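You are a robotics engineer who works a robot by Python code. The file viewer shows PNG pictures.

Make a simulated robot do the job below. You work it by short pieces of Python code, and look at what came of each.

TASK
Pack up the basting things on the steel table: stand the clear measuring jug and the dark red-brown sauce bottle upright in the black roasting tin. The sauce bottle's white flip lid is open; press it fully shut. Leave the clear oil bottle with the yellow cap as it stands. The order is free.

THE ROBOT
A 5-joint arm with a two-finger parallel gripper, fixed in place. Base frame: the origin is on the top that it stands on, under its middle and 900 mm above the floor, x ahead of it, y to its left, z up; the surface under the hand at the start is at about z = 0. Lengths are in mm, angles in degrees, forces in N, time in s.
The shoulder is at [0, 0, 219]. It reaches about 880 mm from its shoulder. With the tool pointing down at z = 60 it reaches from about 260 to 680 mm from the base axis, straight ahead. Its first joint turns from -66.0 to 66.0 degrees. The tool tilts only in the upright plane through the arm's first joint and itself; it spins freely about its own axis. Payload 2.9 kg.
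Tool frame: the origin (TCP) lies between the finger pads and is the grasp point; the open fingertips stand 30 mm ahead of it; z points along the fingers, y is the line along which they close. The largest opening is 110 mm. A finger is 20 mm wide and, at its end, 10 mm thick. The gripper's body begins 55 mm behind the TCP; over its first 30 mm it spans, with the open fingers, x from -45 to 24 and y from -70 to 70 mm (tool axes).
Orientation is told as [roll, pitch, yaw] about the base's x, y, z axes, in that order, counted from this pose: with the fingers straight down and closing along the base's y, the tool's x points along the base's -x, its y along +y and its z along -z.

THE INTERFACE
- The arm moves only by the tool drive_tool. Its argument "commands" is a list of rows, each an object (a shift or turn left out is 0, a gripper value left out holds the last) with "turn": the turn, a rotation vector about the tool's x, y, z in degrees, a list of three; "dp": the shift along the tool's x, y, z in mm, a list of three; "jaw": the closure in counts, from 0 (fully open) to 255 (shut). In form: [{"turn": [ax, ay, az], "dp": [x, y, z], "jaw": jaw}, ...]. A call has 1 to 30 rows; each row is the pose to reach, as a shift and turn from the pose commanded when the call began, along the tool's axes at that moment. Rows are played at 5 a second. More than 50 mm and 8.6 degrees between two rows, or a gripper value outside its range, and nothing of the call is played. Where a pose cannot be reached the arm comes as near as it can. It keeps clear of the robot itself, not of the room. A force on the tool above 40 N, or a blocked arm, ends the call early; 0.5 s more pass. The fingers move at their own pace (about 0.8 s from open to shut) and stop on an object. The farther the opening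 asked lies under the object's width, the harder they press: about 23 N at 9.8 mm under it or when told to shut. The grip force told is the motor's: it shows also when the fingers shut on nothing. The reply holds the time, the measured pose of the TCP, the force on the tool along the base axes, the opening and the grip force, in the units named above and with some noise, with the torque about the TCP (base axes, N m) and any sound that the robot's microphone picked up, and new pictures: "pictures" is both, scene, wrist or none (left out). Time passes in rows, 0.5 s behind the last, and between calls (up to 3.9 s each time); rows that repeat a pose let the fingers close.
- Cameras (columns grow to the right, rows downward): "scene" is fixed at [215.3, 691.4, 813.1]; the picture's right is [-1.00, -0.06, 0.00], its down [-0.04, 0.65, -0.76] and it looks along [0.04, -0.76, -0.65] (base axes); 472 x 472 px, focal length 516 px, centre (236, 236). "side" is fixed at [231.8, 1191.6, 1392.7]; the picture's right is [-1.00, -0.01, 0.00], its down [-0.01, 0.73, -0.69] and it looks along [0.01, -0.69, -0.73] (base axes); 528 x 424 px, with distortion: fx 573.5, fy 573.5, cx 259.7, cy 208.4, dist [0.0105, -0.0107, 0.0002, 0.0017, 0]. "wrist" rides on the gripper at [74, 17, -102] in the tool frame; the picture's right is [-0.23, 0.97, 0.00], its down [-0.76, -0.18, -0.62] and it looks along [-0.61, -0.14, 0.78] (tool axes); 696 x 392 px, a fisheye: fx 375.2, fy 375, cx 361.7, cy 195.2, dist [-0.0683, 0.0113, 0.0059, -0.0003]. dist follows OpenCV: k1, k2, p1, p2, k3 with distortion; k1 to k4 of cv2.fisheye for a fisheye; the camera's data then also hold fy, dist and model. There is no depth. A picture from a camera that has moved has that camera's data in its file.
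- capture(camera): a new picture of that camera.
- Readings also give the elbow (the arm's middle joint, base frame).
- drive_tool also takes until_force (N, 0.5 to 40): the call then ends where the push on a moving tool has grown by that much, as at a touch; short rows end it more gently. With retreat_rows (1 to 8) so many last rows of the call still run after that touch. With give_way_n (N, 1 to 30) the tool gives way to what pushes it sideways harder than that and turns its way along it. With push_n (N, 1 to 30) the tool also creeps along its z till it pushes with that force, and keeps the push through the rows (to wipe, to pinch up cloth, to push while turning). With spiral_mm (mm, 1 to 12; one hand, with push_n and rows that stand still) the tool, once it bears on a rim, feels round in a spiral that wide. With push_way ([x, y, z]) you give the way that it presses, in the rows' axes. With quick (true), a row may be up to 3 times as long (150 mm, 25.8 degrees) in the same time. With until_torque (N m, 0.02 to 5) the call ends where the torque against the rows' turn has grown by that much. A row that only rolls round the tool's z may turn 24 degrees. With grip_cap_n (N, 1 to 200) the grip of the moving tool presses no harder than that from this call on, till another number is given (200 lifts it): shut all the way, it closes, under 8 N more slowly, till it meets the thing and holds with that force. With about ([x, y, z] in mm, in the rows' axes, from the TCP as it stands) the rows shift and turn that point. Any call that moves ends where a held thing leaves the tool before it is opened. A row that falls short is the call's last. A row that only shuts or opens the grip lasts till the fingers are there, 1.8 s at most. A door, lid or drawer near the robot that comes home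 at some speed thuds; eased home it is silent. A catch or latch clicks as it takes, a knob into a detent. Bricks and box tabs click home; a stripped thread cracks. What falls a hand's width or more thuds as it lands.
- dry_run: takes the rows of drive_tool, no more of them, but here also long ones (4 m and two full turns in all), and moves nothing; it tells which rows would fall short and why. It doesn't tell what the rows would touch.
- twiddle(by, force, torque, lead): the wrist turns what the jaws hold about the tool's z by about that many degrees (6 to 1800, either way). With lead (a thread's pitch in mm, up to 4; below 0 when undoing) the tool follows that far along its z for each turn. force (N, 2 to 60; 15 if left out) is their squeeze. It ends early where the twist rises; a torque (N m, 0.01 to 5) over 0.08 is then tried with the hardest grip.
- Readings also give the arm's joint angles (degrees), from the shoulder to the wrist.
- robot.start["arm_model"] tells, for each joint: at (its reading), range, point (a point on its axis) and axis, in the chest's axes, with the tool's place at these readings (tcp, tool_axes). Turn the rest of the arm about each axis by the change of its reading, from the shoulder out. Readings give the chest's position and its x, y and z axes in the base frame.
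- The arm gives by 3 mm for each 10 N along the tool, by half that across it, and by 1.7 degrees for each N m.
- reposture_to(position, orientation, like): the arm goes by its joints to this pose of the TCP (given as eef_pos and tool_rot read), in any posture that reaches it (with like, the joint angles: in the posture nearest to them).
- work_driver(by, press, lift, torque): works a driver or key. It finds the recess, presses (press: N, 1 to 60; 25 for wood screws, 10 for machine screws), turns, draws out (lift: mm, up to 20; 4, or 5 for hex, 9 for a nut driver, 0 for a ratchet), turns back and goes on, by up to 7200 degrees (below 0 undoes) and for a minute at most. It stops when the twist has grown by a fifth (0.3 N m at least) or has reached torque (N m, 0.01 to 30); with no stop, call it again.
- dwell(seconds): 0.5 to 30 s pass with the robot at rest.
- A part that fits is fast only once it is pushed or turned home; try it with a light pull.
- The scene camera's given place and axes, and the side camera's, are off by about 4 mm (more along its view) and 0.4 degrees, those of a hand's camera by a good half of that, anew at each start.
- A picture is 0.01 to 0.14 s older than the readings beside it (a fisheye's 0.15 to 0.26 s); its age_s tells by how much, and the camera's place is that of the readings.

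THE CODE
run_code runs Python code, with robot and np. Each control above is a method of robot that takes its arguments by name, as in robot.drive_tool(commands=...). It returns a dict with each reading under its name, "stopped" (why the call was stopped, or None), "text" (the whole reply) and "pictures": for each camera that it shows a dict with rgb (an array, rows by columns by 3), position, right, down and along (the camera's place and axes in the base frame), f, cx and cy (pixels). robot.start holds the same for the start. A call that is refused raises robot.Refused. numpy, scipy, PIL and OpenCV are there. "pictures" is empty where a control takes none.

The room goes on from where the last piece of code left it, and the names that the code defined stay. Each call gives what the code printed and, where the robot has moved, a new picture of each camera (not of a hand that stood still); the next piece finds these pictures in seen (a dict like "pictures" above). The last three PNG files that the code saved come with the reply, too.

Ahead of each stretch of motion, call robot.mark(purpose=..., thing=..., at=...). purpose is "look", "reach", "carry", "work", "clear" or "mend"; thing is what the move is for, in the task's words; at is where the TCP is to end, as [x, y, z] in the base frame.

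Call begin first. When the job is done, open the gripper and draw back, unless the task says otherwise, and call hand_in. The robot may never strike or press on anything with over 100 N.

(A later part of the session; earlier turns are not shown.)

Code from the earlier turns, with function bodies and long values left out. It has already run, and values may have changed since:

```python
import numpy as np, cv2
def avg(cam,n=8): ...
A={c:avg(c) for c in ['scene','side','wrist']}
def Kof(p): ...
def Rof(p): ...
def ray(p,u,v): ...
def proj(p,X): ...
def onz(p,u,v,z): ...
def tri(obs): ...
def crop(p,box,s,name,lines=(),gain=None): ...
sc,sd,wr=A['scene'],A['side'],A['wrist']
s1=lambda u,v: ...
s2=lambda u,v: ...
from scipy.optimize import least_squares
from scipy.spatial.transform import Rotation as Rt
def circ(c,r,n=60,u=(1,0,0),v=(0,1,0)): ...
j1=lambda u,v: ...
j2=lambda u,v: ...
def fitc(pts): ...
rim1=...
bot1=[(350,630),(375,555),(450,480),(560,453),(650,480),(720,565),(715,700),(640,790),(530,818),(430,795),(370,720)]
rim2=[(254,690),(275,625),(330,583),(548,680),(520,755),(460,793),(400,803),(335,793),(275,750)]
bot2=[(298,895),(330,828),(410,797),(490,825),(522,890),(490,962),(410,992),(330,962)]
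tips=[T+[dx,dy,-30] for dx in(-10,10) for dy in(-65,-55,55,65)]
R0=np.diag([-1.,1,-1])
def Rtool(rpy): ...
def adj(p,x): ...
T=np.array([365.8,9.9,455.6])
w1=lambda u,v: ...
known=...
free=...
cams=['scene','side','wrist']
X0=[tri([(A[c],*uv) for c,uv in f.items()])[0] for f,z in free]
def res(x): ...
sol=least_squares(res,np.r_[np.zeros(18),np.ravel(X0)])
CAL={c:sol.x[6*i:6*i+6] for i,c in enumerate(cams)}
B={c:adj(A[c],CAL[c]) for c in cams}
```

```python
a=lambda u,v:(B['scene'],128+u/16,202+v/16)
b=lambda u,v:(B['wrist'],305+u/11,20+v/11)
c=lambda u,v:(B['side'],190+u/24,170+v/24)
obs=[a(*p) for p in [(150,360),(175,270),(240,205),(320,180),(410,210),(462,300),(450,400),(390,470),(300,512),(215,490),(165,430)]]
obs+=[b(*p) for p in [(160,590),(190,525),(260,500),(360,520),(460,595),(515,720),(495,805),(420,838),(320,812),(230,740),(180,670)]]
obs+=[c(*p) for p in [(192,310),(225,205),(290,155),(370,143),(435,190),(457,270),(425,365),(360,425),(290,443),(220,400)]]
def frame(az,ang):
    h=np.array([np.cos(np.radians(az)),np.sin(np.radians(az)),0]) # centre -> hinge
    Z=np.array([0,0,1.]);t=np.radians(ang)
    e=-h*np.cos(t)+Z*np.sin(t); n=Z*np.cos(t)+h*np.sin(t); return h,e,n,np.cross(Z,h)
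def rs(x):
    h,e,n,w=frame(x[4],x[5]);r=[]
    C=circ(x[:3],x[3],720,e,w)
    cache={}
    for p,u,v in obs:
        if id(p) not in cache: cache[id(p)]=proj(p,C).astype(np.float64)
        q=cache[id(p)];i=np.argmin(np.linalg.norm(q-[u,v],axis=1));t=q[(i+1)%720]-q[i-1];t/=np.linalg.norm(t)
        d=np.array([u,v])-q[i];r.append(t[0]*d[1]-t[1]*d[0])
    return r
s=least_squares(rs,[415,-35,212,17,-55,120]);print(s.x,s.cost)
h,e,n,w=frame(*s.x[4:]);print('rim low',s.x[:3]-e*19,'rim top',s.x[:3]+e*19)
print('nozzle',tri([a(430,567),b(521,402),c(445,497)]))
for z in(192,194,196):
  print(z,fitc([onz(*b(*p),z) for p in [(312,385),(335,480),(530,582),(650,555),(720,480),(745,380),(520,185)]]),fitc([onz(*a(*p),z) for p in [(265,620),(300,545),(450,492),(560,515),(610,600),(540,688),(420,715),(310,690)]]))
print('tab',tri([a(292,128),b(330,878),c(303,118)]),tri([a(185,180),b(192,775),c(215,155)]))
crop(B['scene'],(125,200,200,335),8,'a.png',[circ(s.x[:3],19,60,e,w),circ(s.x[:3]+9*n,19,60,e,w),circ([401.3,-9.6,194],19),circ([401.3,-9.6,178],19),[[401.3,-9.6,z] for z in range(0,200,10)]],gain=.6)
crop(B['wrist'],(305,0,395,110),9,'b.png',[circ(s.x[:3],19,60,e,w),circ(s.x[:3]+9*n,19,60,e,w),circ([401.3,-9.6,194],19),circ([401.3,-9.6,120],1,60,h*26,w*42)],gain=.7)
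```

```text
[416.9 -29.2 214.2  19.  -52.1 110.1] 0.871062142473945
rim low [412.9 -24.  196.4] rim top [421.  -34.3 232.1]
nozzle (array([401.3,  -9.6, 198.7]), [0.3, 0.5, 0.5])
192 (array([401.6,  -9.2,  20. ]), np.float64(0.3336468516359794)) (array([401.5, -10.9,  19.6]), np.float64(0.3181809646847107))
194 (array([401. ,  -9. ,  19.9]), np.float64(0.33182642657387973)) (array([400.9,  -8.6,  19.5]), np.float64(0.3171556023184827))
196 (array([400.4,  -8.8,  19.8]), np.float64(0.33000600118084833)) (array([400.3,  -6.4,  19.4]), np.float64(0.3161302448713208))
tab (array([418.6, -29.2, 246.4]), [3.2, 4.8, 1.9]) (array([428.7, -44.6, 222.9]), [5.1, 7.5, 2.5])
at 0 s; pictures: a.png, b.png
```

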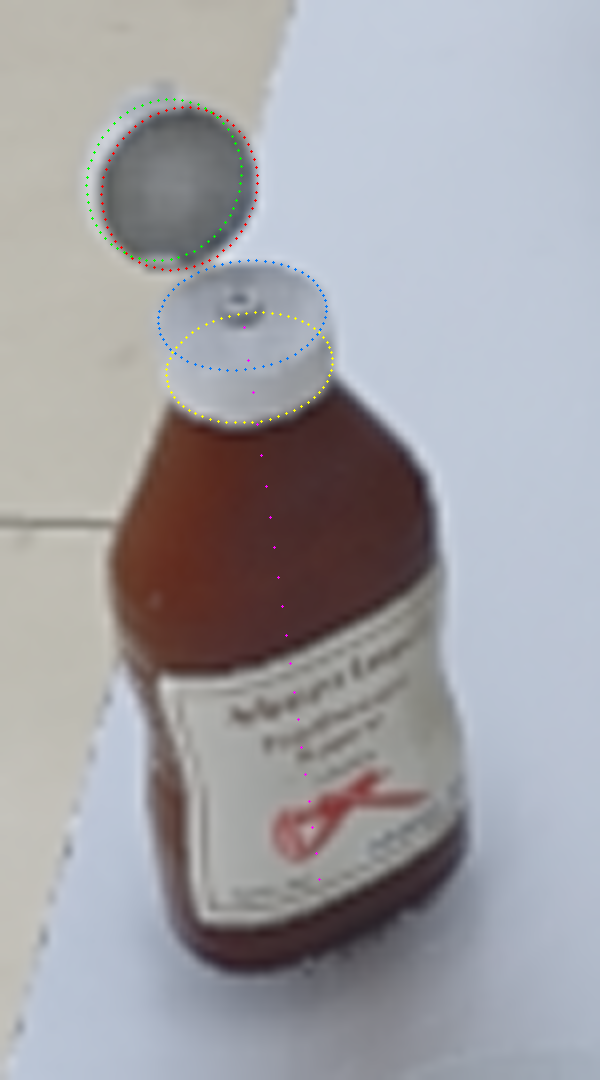

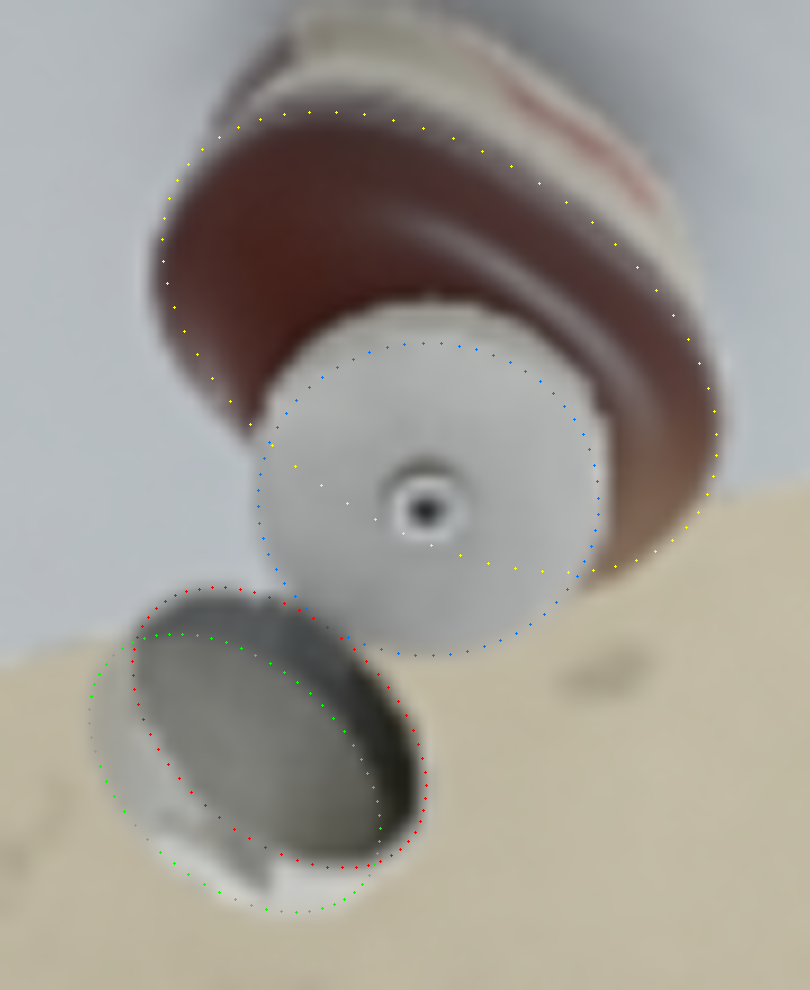

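```python
def rrect(c,az,L,W,r,z,n=14):
    u=np.array([np.cos(np.radians(az)),np.sin(np.radians(az))]);v=np.array([-u[1],u[0]]);pts=[]
    cs=[(1,1),(-1,1),(-1,-1),(1,-1)]
    for k,(a_,b_) in enumerate(cs):
        for t in np.linspace(k*np.pi/2,(k+1)*np.pi/2,6): pts.append([a_*(L-r)+r*np.cos(t),b_*(W-r)+r*np.sin(t)])
    for t in np.linspace(-1,1,n): pts+=[[t*(L-r),W],[t*(L-r),-W],[L,t*(W-r)],[-L,t*(W-r)]]
    pts=np.array(pts);xy=np.array(c)+pts[:,:1]*u+pts[:,1:]*v
    return np.c_[xy,np.full(len(xy),z)]
def sdf(P,c,az,L,W,r):
    u=np.array([np.cos(np.radians(az)),np.sin(np.radians(az))]);v=np.array([-u[1],u[0]])
    q=np.abs(np.c_[(P[:,:2]-c)@u,(P[:,:2]-c)@v])-[L-r,W-r]
    return np.linalg.norm(np.maximum(q,0),axis=1)+np.minimum(q.max(1),0)-r
t1=lambda u,v:(B['scene'],195+u/6,130+v/6)
t2=lambda u,v:(B['side'],220+u/8,100+v/8)
t3=lambda u,v:(B['wrist'],u/4,v/4)
ob=[t1(*p) for p in [(55,212),(100,168),(300,125),(530,80),(592,92),(750,255),(925,442),(945,485),(900,527),(480,648),(385,657),(322,632),(190,420)]]
ob+=[t2(*p) for p in [(88,248),(125,205),(320,148),(545,90),(605,108),(760,300),(900,470),(880,553),(420,697),(360,668)]]
ob+=[t3(*p) for p in [(93,70),(110,125),(220,255),(330,372),(372,394),(412,375),(510,220)]]
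f=lambda x:sdf(np.array([onz(*o,x[6]) for o in ob]),x[:2],*x[2:6])
s=least_squares(f,[176,-368,-66,170,125,30,68]);print(s.x,s.fun);TIN=s.x
fl=np.array([onz(*o,3) for o in [t1(200,303),t1(480,238),t1(600,300),t1(740,470),t1(600,675),t1(800,622),t3(300,150),t3(400,250)]])
uu=np.array([np.cos(np.radians(TIN[2])),np.sin(np.radians(TIN[2]))]);vv=np.array([-uu[1],uu[0]])
print(np.c_[(fl[:,:2]-TIN[:2])@uu,(fl[:,:2]-TIN[:2])@vv])
crop(B['scene'],(195,130,365,265),6,'a.png',[rrect(TIN[:2],*TIN[2:]),rrect(TIN[:2],TIN[2],TIN[3]-22,TIN[4]-22,15,3)],gain=0.7)

from scipy.interpolate import PchipInterpolator
CMD={'p':np.array([366.,9.8,455.5]),'yaw':0.}
def mkrows(poses):
    Rc=Rtool([0,0,CMD['yaw']]);rows=[]
    for q in poses:
        r={'dp':[float(x) for x in Rc.T@(np.array(q[:3])-CMD['p'])],'turn':[0.,0.,float(-(q[3]-CMD['yaw']))]}
        if len(q)>4: r['jaw']=int(round(np.clip(q[4],0,255)))
        rows.append(r)
    return rows
def go(poses,**kw):
    r=robot.drive_tool(commands=mkrows(poses),**kw)
    if r['stopped']: CMD['p']=np.array(r['eef_pos'],float);CMD['yaw']=r['tool_rot'][2]
    else: CMD['p']=np.array(poses[-1][:3],float);CMD['yaw']=float(poses[-1][3])
    print(r['text']);return r
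def path(way,n,jaw=None,jr=(0,1)):
    W=np.array([[*CMD['p'],CMD['yaw']]]+[list(x) for x in way],float)
    d=np.r_[0,np.cumsum(np.maximum(np.linalg.norm(np.diff(W[:,:3],axis=0),axis=1),np.abs(np.diff(W[:,3]))*5.5))]
    t=(np.arange(n)+.5)/n;v=np.minimum(1,np.minimum(t/.2,(1-t)/.3));s=np.cumsum(v)/v.sum()
    Q=PchipInterpolator(d/d[-1],W)(s)
    D=np.diff(np.vstack([W[0],Q]),axis=0);print('max step',np.linalg.norm(D[:,:3],axis=1).max().round(1),np.abs(D[:,3]).max().round(1))
    if jaw is not None: Q=np.c_[Q,np.interp((np.arange(n)+1)/n,jr,jaw)]
    return Q
BC=np.array([401.1,-9.2,0]);h=frame(-52,0)[0]
for u_,v_ in [(105,20),(105,10),(15,15),(15,5)]:
    p=TIN[:2]+u_*uu+v_*vv;print(p,np.degrees(np.arctan2(p[1],p[0])),np.linalg.norm(p))
    print(robot.dry_run(commands=mkrows([[*p,320,-66],[*p,130,-66]]))['text'])
```

```text
[ 178.8 -366.8  -64.8  178.   132.7   37.3   69.5] [-0.1  0.6  0.1 -0.5  1.7  1.3  0.8 -0.7 -1.4  2.1  0.5  1.4 -1.8 -0.5
 -2.1 -1.2 -0.7 -0.1 -1.2 -0.3 -2.6  1.9 -0.1 -1.  -0.6  2.   2.   0.5
 -0.5  0.2]
[[ 153.4   63. ]
 [ 153.7  -78.4]
 [  86.8 -107.5]
 [ -49.1 -105. ]
 [-144.6   10.3]
 [-146.1  -78.8]
 [ 158.1  -13.8]
 [ 156.    70.2]]
[ 241.5 -453.3] -61.94902143564417 513.6397375869738
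every row is in reach
[ 232.5 -457.6] -63.064060212597376 513.237953487292
every row is in reach
[ 198.7 -374. ] -62.01707633777739 423.50265805755924
every row is in reach
[ 189.7 -378.2] -63.36967752558653 423.1334520611984
every row is in reach
at 0 s; pictures: scene, wrist, side, a.png
```

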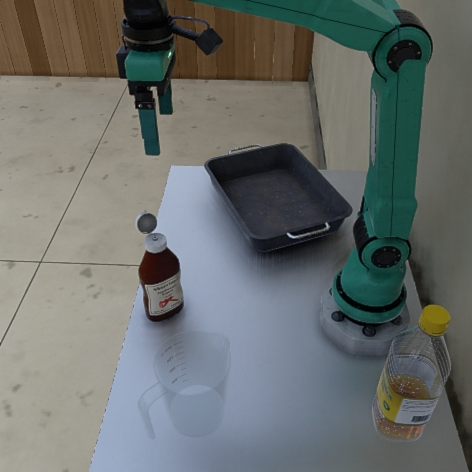

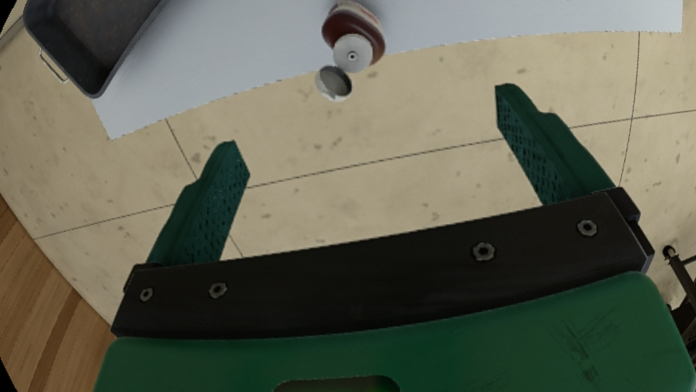

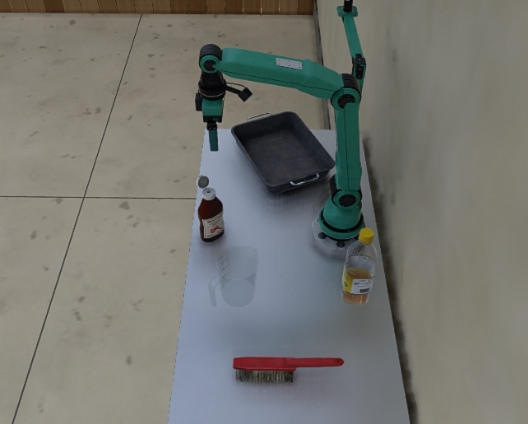

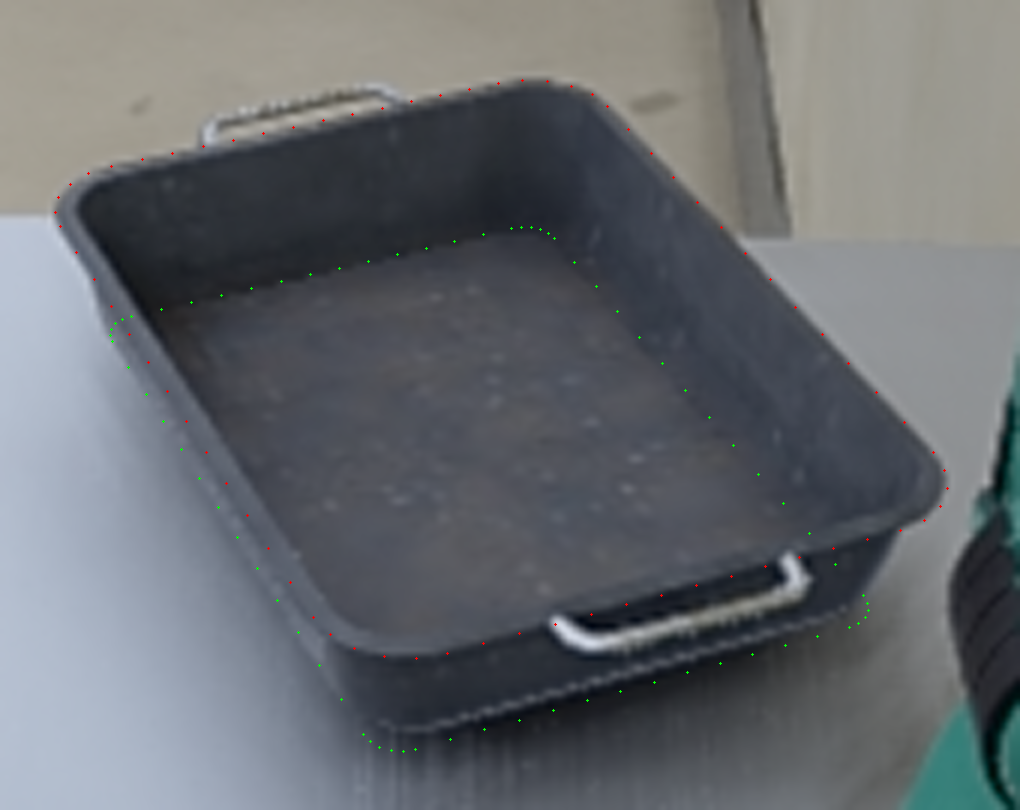

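```python
def lidpose(s,z):  # leading bottom edge of the fingertips, from the hinge
    p=BC+h*(20-s+10); return [p[0],p[1],195+z+30,-52]
e0=lidpose(-32,28)
robot.mark(purpose='reach',thing="sauce bottle's white flip lid",at=[float(x) for x in e0[:3]])
r=go(path([lidpose(-29,70),e0],12,jaw=(0,255),jr=(0,.6)))
```

```text
max step 27.6 10.6
Traceback (most recent call last):
  File "code8", line 6, in <module>
    r=go(path([lidpose(-29,70),e0],12,jaw=(0,255),jr=(0,.6)))
  File "code7", line 37, in go
    r=robot.drive_tool(commands=mkrows(poses),**kw)
Refused: row 3 steps farther than a row can; nothing moved
at 0 s; pictures: scene, wrist, side
```

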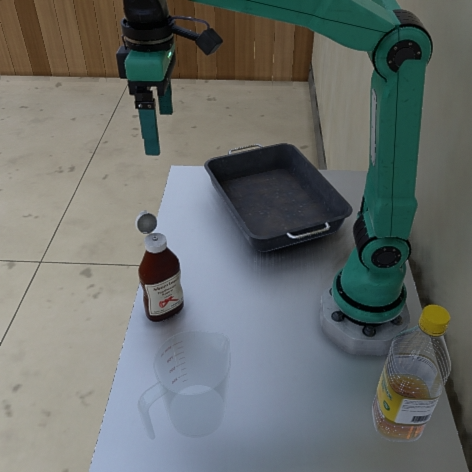

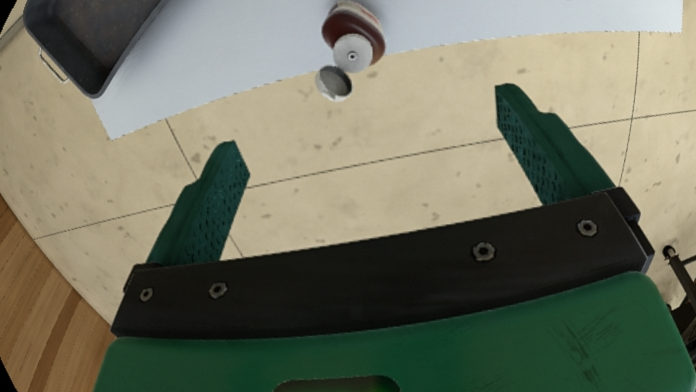

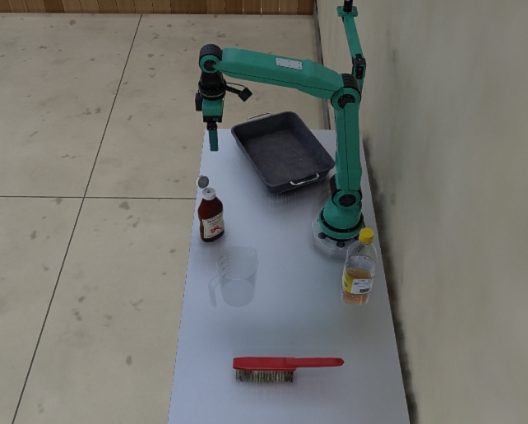

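```python
r=go(path([lidpose(-29,70)[:3]+[-49],e0],15,jaw=(0,255),jr=(0,.6)))
def look(n=5):
    return {c:adj(avg(c,n),CAL[c]) for c in cams}
def lidlines(ang,C=BC,az=-52):
    h_,e_,n_,w_=frame(az,ang);H=C+h_*19+[0,0,195.5];c_=H+e_*19.5
    return [circ(c_,19.3,60,e_,w_),circ(c_+9*n_,19.3,60,e_,w_),circ(C+[0,0,194],19.7)]
L=look()
crop(L['scene'],(100,150,200,335),6,'a.png',lidlines(110),gain=.7)
crop(L['wrist'],(200,0,520,240),3,'b.png',lidlines(110),gain=.7)
```

```text
max step 22.0 6.5
time: 3.5
eef_pos: [438.6, -58.1, 252.1]
tool_rot: [-0.1, 0.0, -52.0]
contact_force: [-0.3, -0.2, 0.2]
ft_torque: [0.01, 0.0, 0.0]
grip_width: 0.0
grip_force: 16.2
joint angles: [7.5, 14.7, 0.0, 95.0, 0.0, 70.6, 44.7]
elbow: [115.0, -16.9, 542.3]
joints allow a turn about the tool's z of: [120.0, -210.0]
chest position: [-1.1, -0.7, 220.2]
chest axes: [[1.0, 0.0, 0.0], [0.0, 1.0, 0.0], [0.0, 0.0, 1.0]]
at 3 s; pictures: scene, wrist, side, a.png, b.png
```

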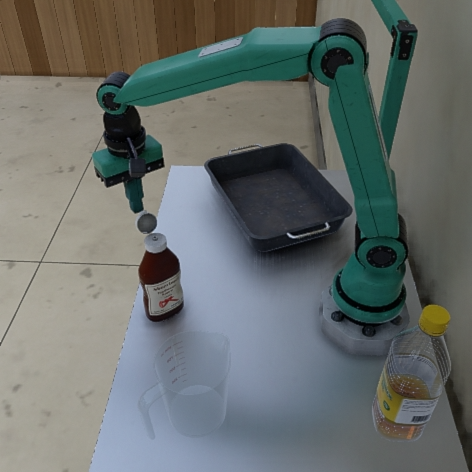

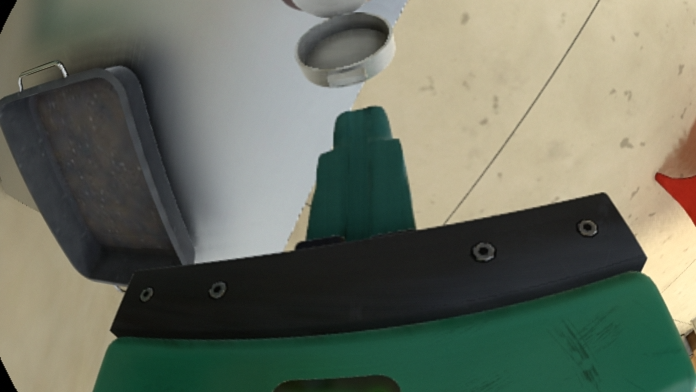

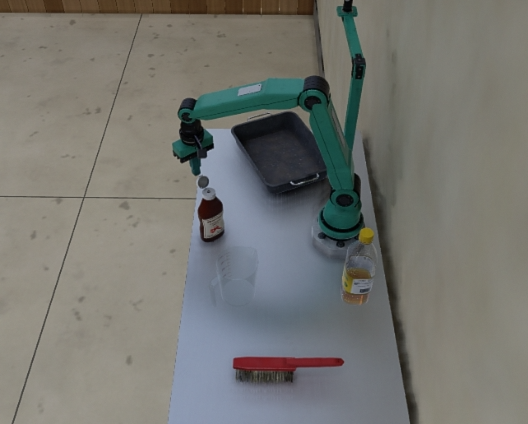

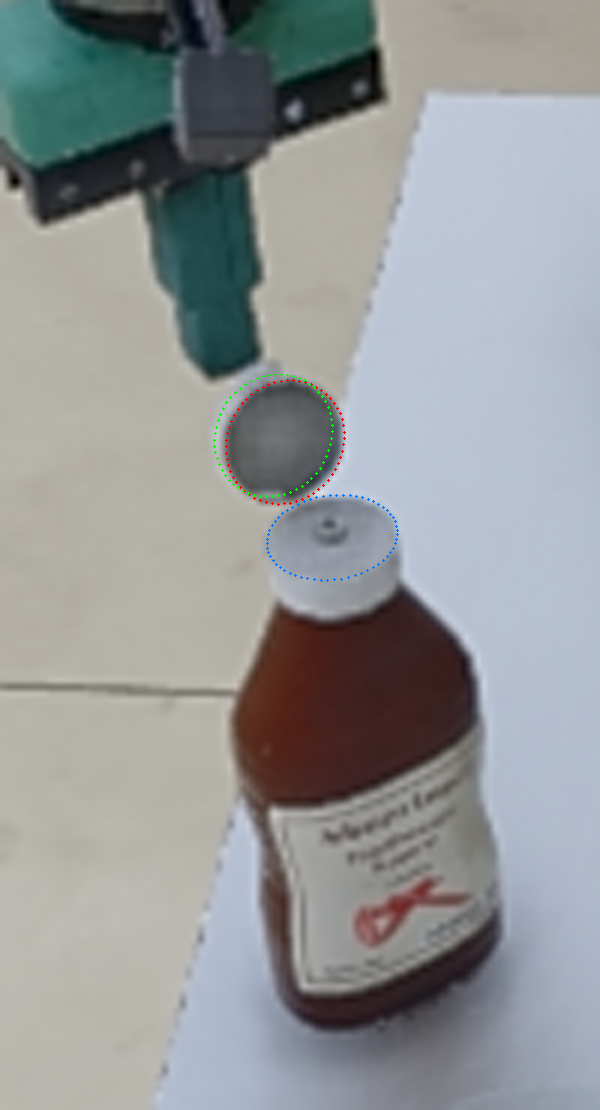

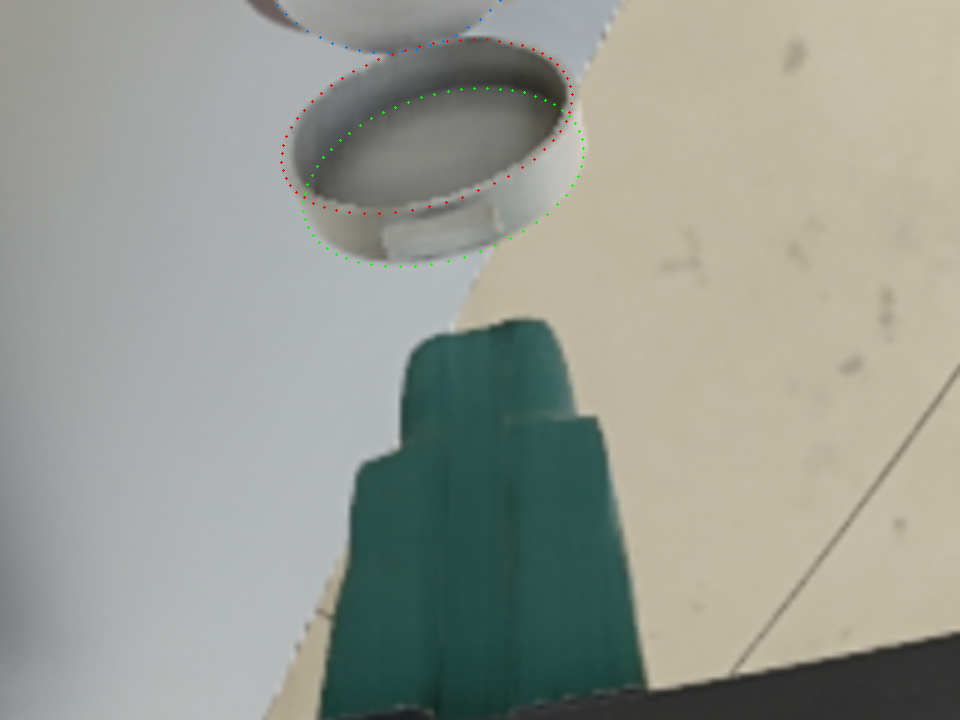

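```python
def arc(th,a_=33):
    t=np.radians(th);return lidpose(a_*np.cos(t)-9*np.sin(t)+1,a_*np.sin(t)+9*np.cos(t)+.5)
Q=[lidpose(-28,28),lidpose(-24,28),lidpose(-20,28.5)]+[arc(t) for t in np.linspace(104,50,9)]
robot.mark(purpose='work',thing="sauce bottle's white flip lid",at=[float(x) for x in arc(0)[:3]])
r=go(Q)
L=look()
crop(L['scene'],(110,170,210,335),6,'a.png',lidlines(50),gain=.7)
crop(L['wrist'],(200,0,520,240),3,'b.png',lidlines(50),gain=.7)
```

```text
time: 6.2
eef_pos: [410.1, -21.0, 257.5]
tool_rot: [-0.1, 0.0, -52.0]
contact_force: [-0.7, -0.2, 0.4]
ft_torque: [-0.01, 0.02, 0.01]
grip_width: 0.0
grip_force: 16.5
joint angles: [2.9, 9.2, 0.0, 101.4, 0.0, 69.6, 49.2]
elbow: [83.2, -2.6, 549.2]
joints allow a turn about the tool's z of: [120.0, -220.0]
chest position: [-1.1, -0.7, 220.2]
chest axes: [[1.0, 0.0, 0.0], [0.0, 1.0, 0.0], [0.0, 0.0, 1.0]]
at 6 s; pictures: scene, wrist, side, a.png, b.png
```

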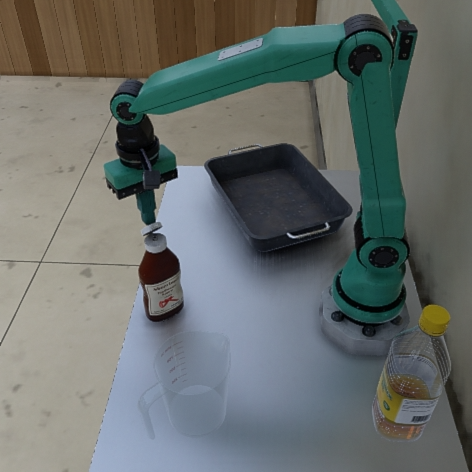

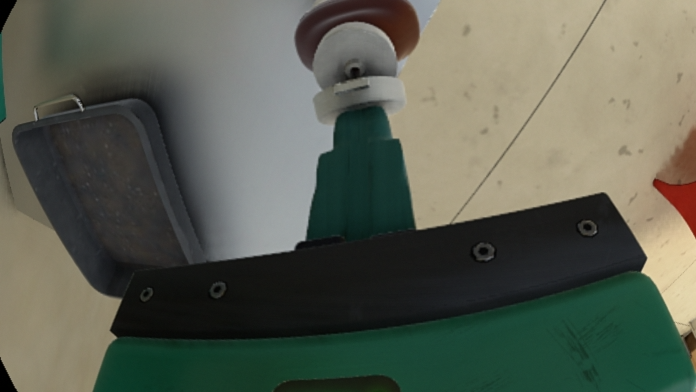

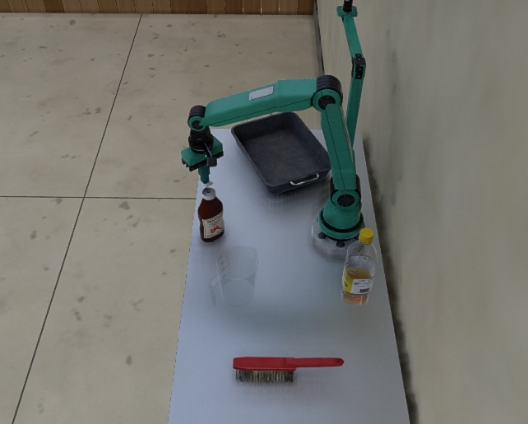

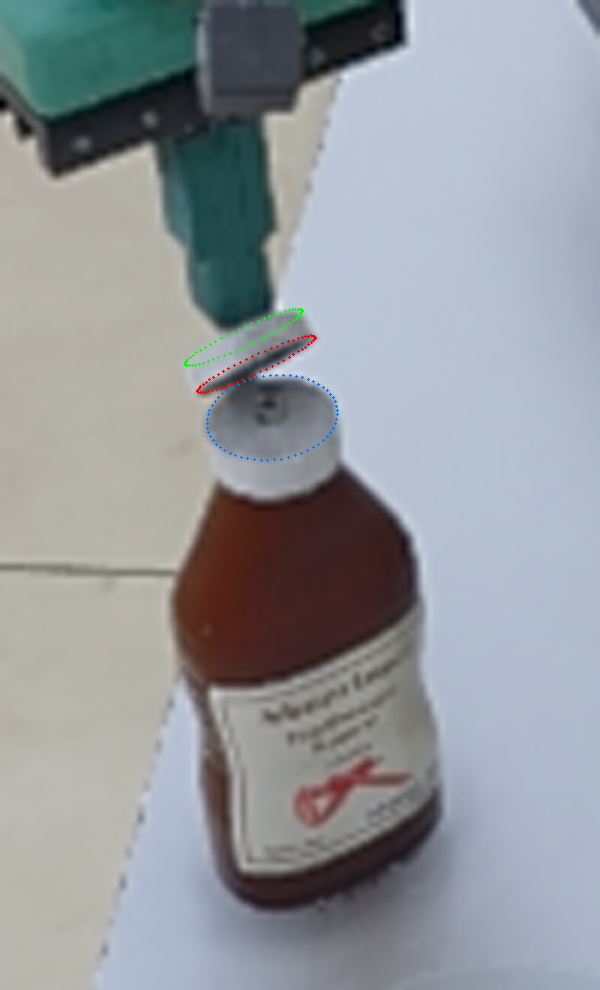

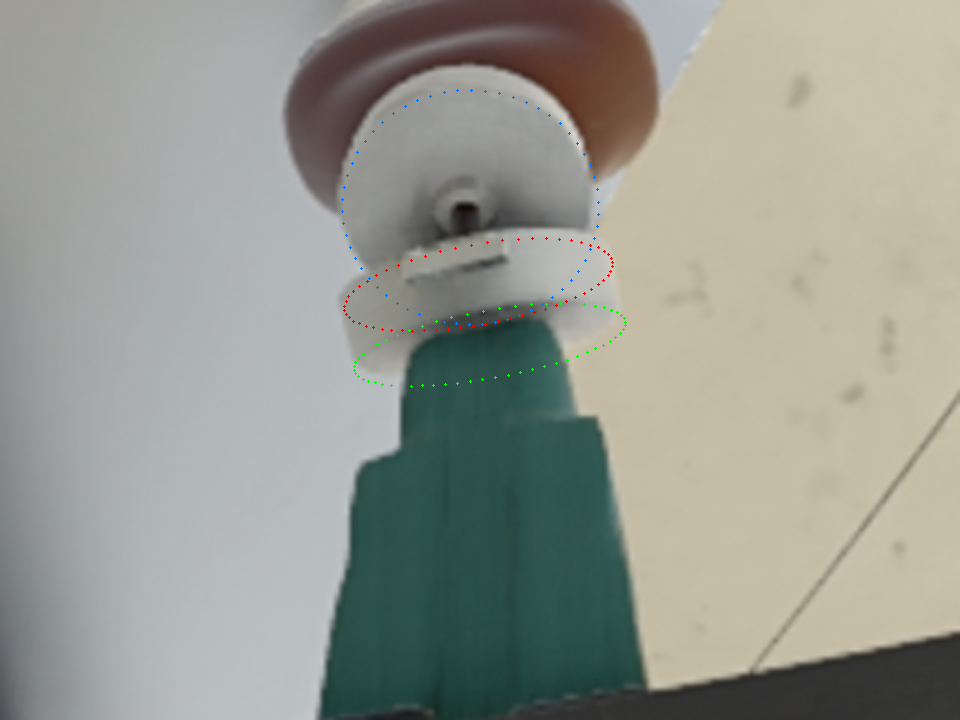

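```python
Q=[arc(t,32.5) for t in np.linspace(44,12,6)]+[lidpose(31.5,z) for z in [13.5,11.5,10,9,8,7,6,5,4,3,2,1,0]]
r=go(Q,until_force=22)
L=look()
crop(L['scene'],(110,170,210,335),6,'a.png',gain=.7)
crop(L['wrist'],(270,0,450,160),6,'b.png',lidlines(0))
```

```text
time: 10.2
eef_pos: [400.7, -8.0, 236.1]
tool_rot: [0.2, -0.1, -52.1]
contact_force: [-3.0, -0.5, 19.2]
ft_torque: [0.06, 0.11, -0.04]
grip_width: 0.0
grip_force: 16.2
joint angles: [1.1, 8.6, 0.0, 106.0, 0.0, 65.3, 51.0]
elbow: [79.8, -4.6, 549.5]
joints allow a turn about the tool's z of: [120.0, -220.0]
chest position: [-1.1, -0.7, 220.2]
chest axes: [[1.0, 0.0, 0.0002], [0.0, 1.0, 0.0], [-0.0002, 0.0, 1.0]]
heard: click
at 10 s; pictures: scene, wrist, side, a.png, b.png
```

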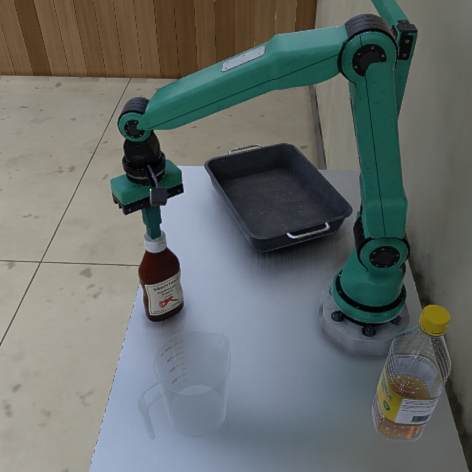

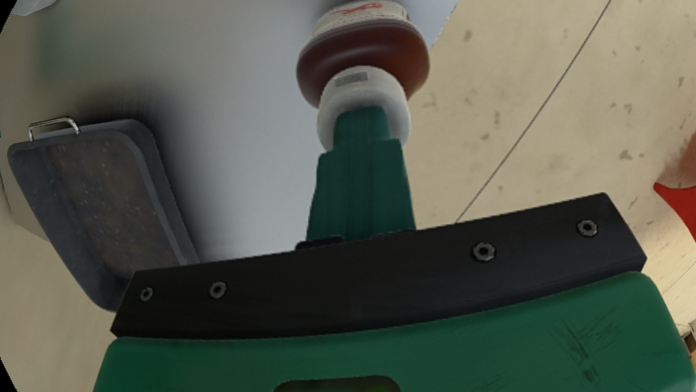

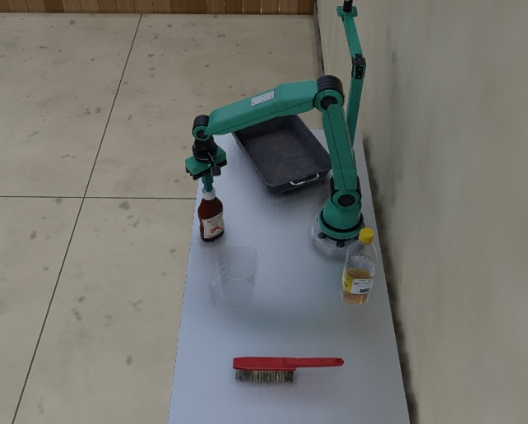

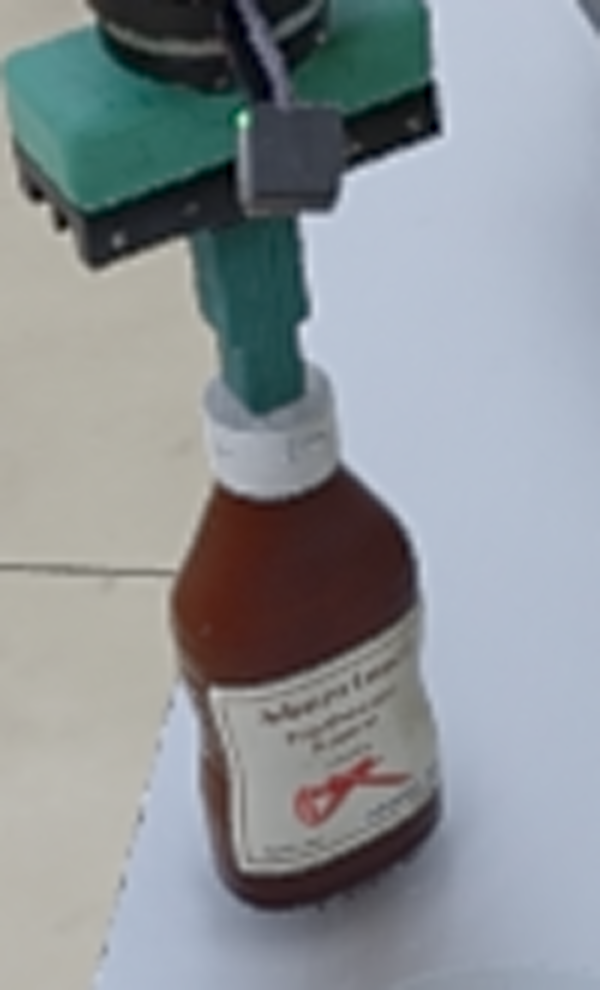

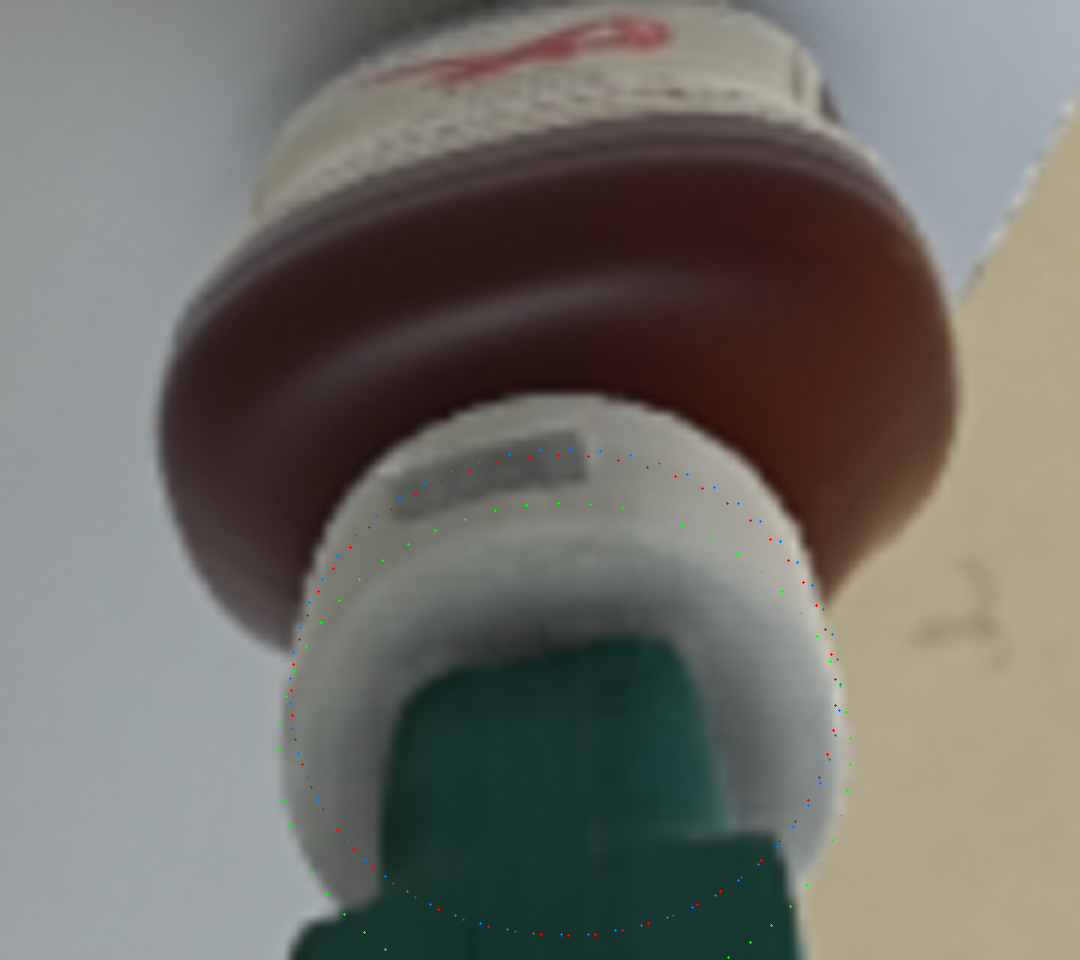

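```python
print(r['stopped'],CMD)
p=CMD['p'].copy()
robot.mark(purpose='reach',thing='sauce bottle',at=[401.1,-9.2,210.])
Q=[[p[0],p[1],p[2]+5,-52,255],[p[0],p[1],237,-52,255],[400.5,-8.5,243,-52,255],[401,-9,246,-52,190],[401.1,-9.2,246,-52,110]]
r=go(Q)
L=look()
crop(L['scene'],(110,170,210,335),6,'a.png',gain=.7)
crop(L['wrist'],(240,0,490,190),4,'b.png',[circ(BC+[0,0,206],19.5),circ(BC+[0,0,178],19.5)])
```

```text
None {'p': array([400.2,  -8. , 225. ]), 'yaw': -52.0}
time: 12.3
eef_pos: [401.5, -9.0, 245.9]
tool_rot: [-0.3, 0.1, -52.1]
contact_force: [-0.4, -0.4, -0.7]
ft_torque: [-0.03, -0.01, -0.02]
grip_width: 63.1
grip_force: 0.1
joint angles: [1.2, 8.1, 0.0, 104.6, 0.0, 67.5, 50.9]
elbow: [77.0, -1.6, 553.6]
joints allow a turn about the tool's z of: [120.0, -220.0]
chest position: [-1.1, -0.7, 220.2]
chest axes: [[1.0, 0.0, 0.0], [0.0, 1.0, 0.0], [0.0, 0.0, 1.0]]
at 12 s; pictures: scene, wrist, side, a.png, b.png
```

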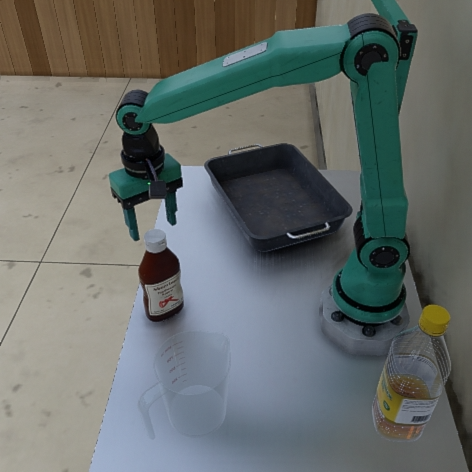

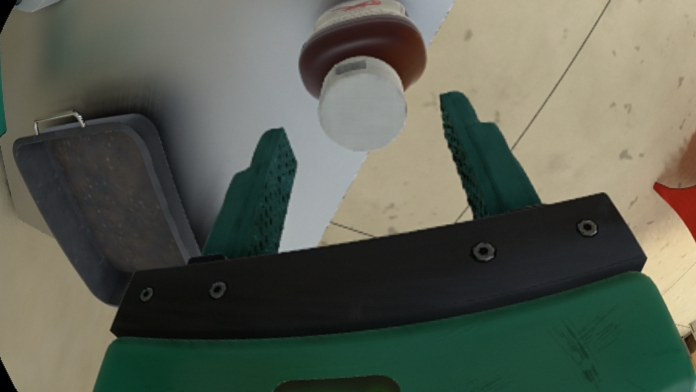

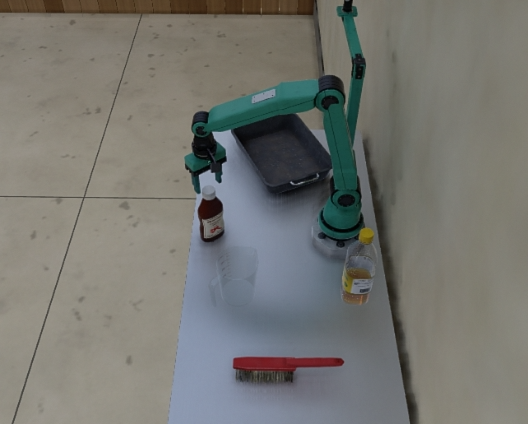

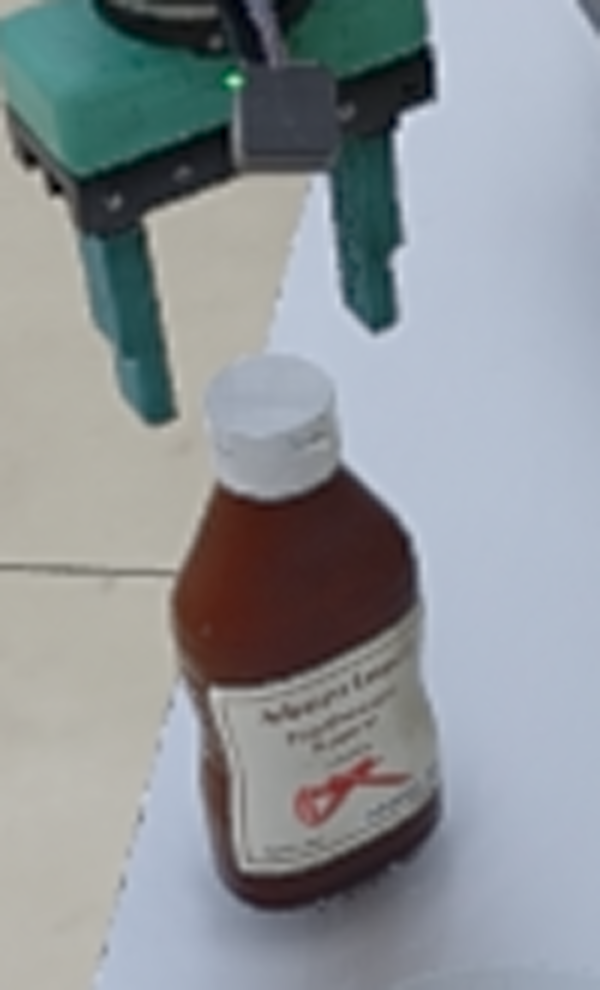

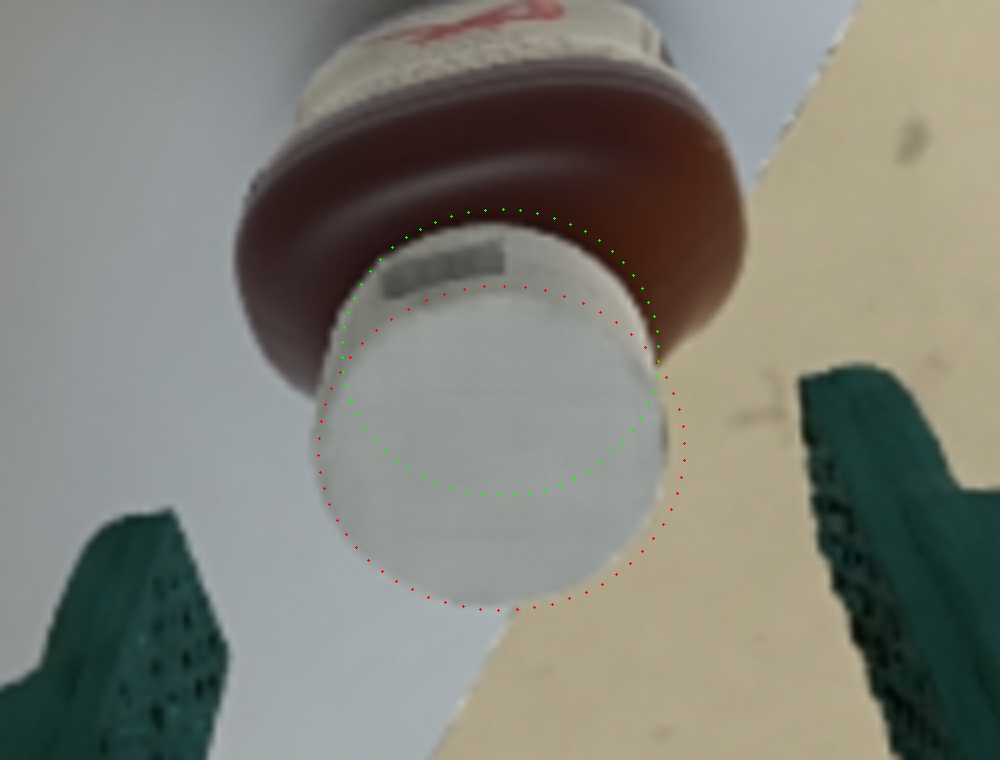

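```python
G=[400.4,-9.8,209.5,-52]
Q=list(path([G],5,jaw=(110,125)))+[G+[160],G+[255]]
r=go(Q)
L=look(3)
crop(L['scene'],(110,170,210,335),6,'a.png',gain=.7)
```

```text
max step 9.5 0.0
time: 14.3
eef_pos: [400.1, -9.4, 210.4]
tool_rot: [0.2, -0.3, -52.1]
contact_force: [0.5, -0.9, -1.0]
mean force: [0.31, -0.19, -0.19]
ft_torque: [-0.17, 0.01, 0.0]
grip_width: 39.5
grip_force: 23.0
joint angles: [1.2, 10.0, 0.0, 108.8, 0.0, 61.0, 50.8]
elbow: [86.0, -0.5, 549.1]
joints allow a turn about the tool's z of: [120.0, -220.0]
chest position: [-1.1, -0.7, 220.2]
chest axes: [[1.0, 0.0, 0.0], [0.0, 1.0, 0.0], [0.0, 0.0, 1.0]]
at 14 s; pictures: scene, wrist, side, a.png
```

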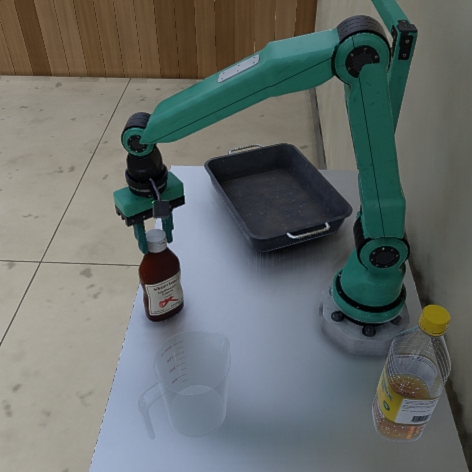

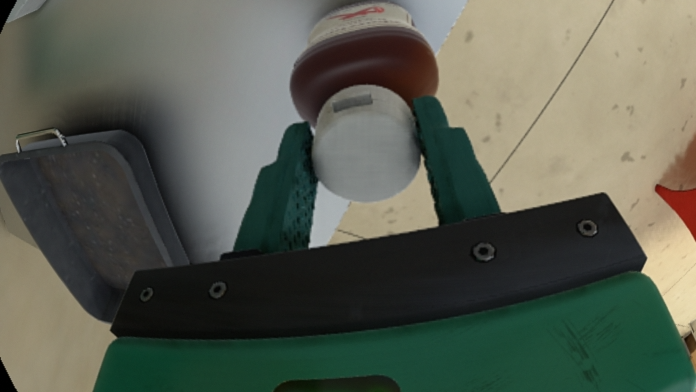

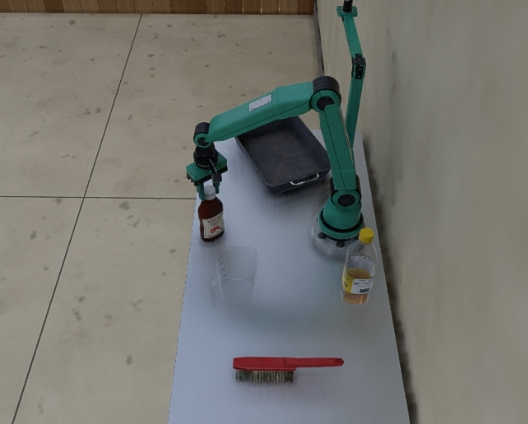

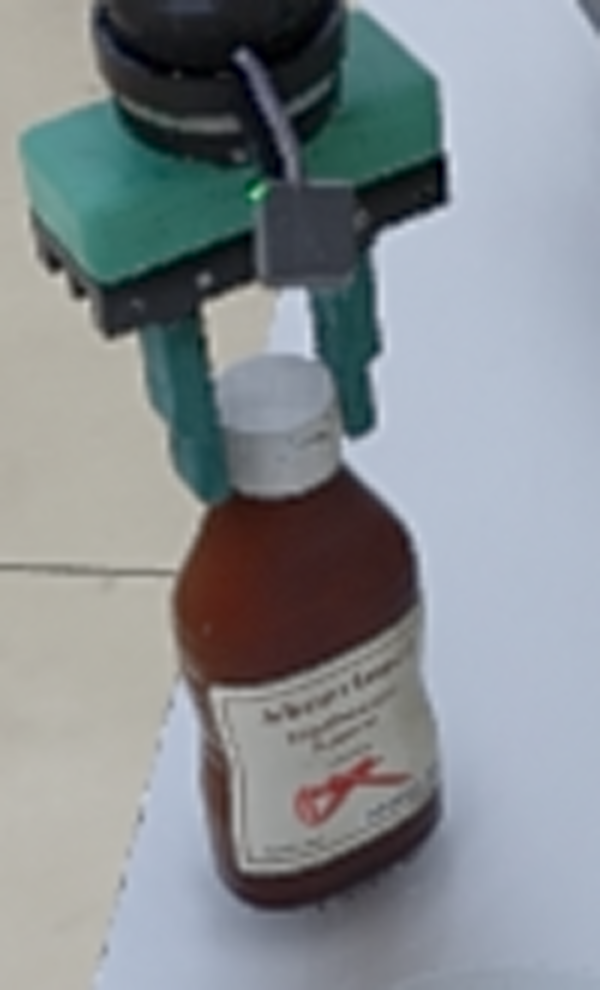

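```python
PB=TIN[:2]+108*uu+15*vv;print(PB)
robot.mark(purpose='carry',thing='sauce bottle',at=[float(PB[0]),float(PB[1]),213.])
Q=path([[399,-13,245,-52],[372,-95,308,-54],[305,-285,320,-60],[255,-415,312,-64],[PB[0]+1,PB[1]+3,268,-65],[*PB,226,-65]],26)
r=go(Q)
L=look(3)
crop(L['scene'],(190,70,365,265),5,'a.png',[rrect(PB,-65,24,40,15,3)],gain=.6)
crop(L['wrist'],(130,0,600,260),2,'b.png',gain=.6)
```

```text
[ 238.3 -458.1]
max step 34.4 1.0
time: 19.8
eef_pos: [237.7, -458.9, 225.2]
tool_rot: [0.1, 0.1, -64.9]
contact_force: [0.0, 0.4, -6.0]
ft_torque: [-0.05, 0.01, 0.03]
grip_width: 39.5
grip_force: 23.0
joint angles: [62.6, 27.8, 0.0, 80.5, 0.0, 71.8, 2.2]
elbow: [85.5, -165.3, 505.6]
joints allow a turn about the tool's z of: [170.0, -170.0]
chest position: [-1.1, -0.7, 220.2]
chest axes: [[1.0, 0.0, 0.0], [0.0, 1.0, 0.0001], [0.0, -0.0001, 1.0]]
at 20 s; pictures: scene, wrist, side, a.png, b.png
```

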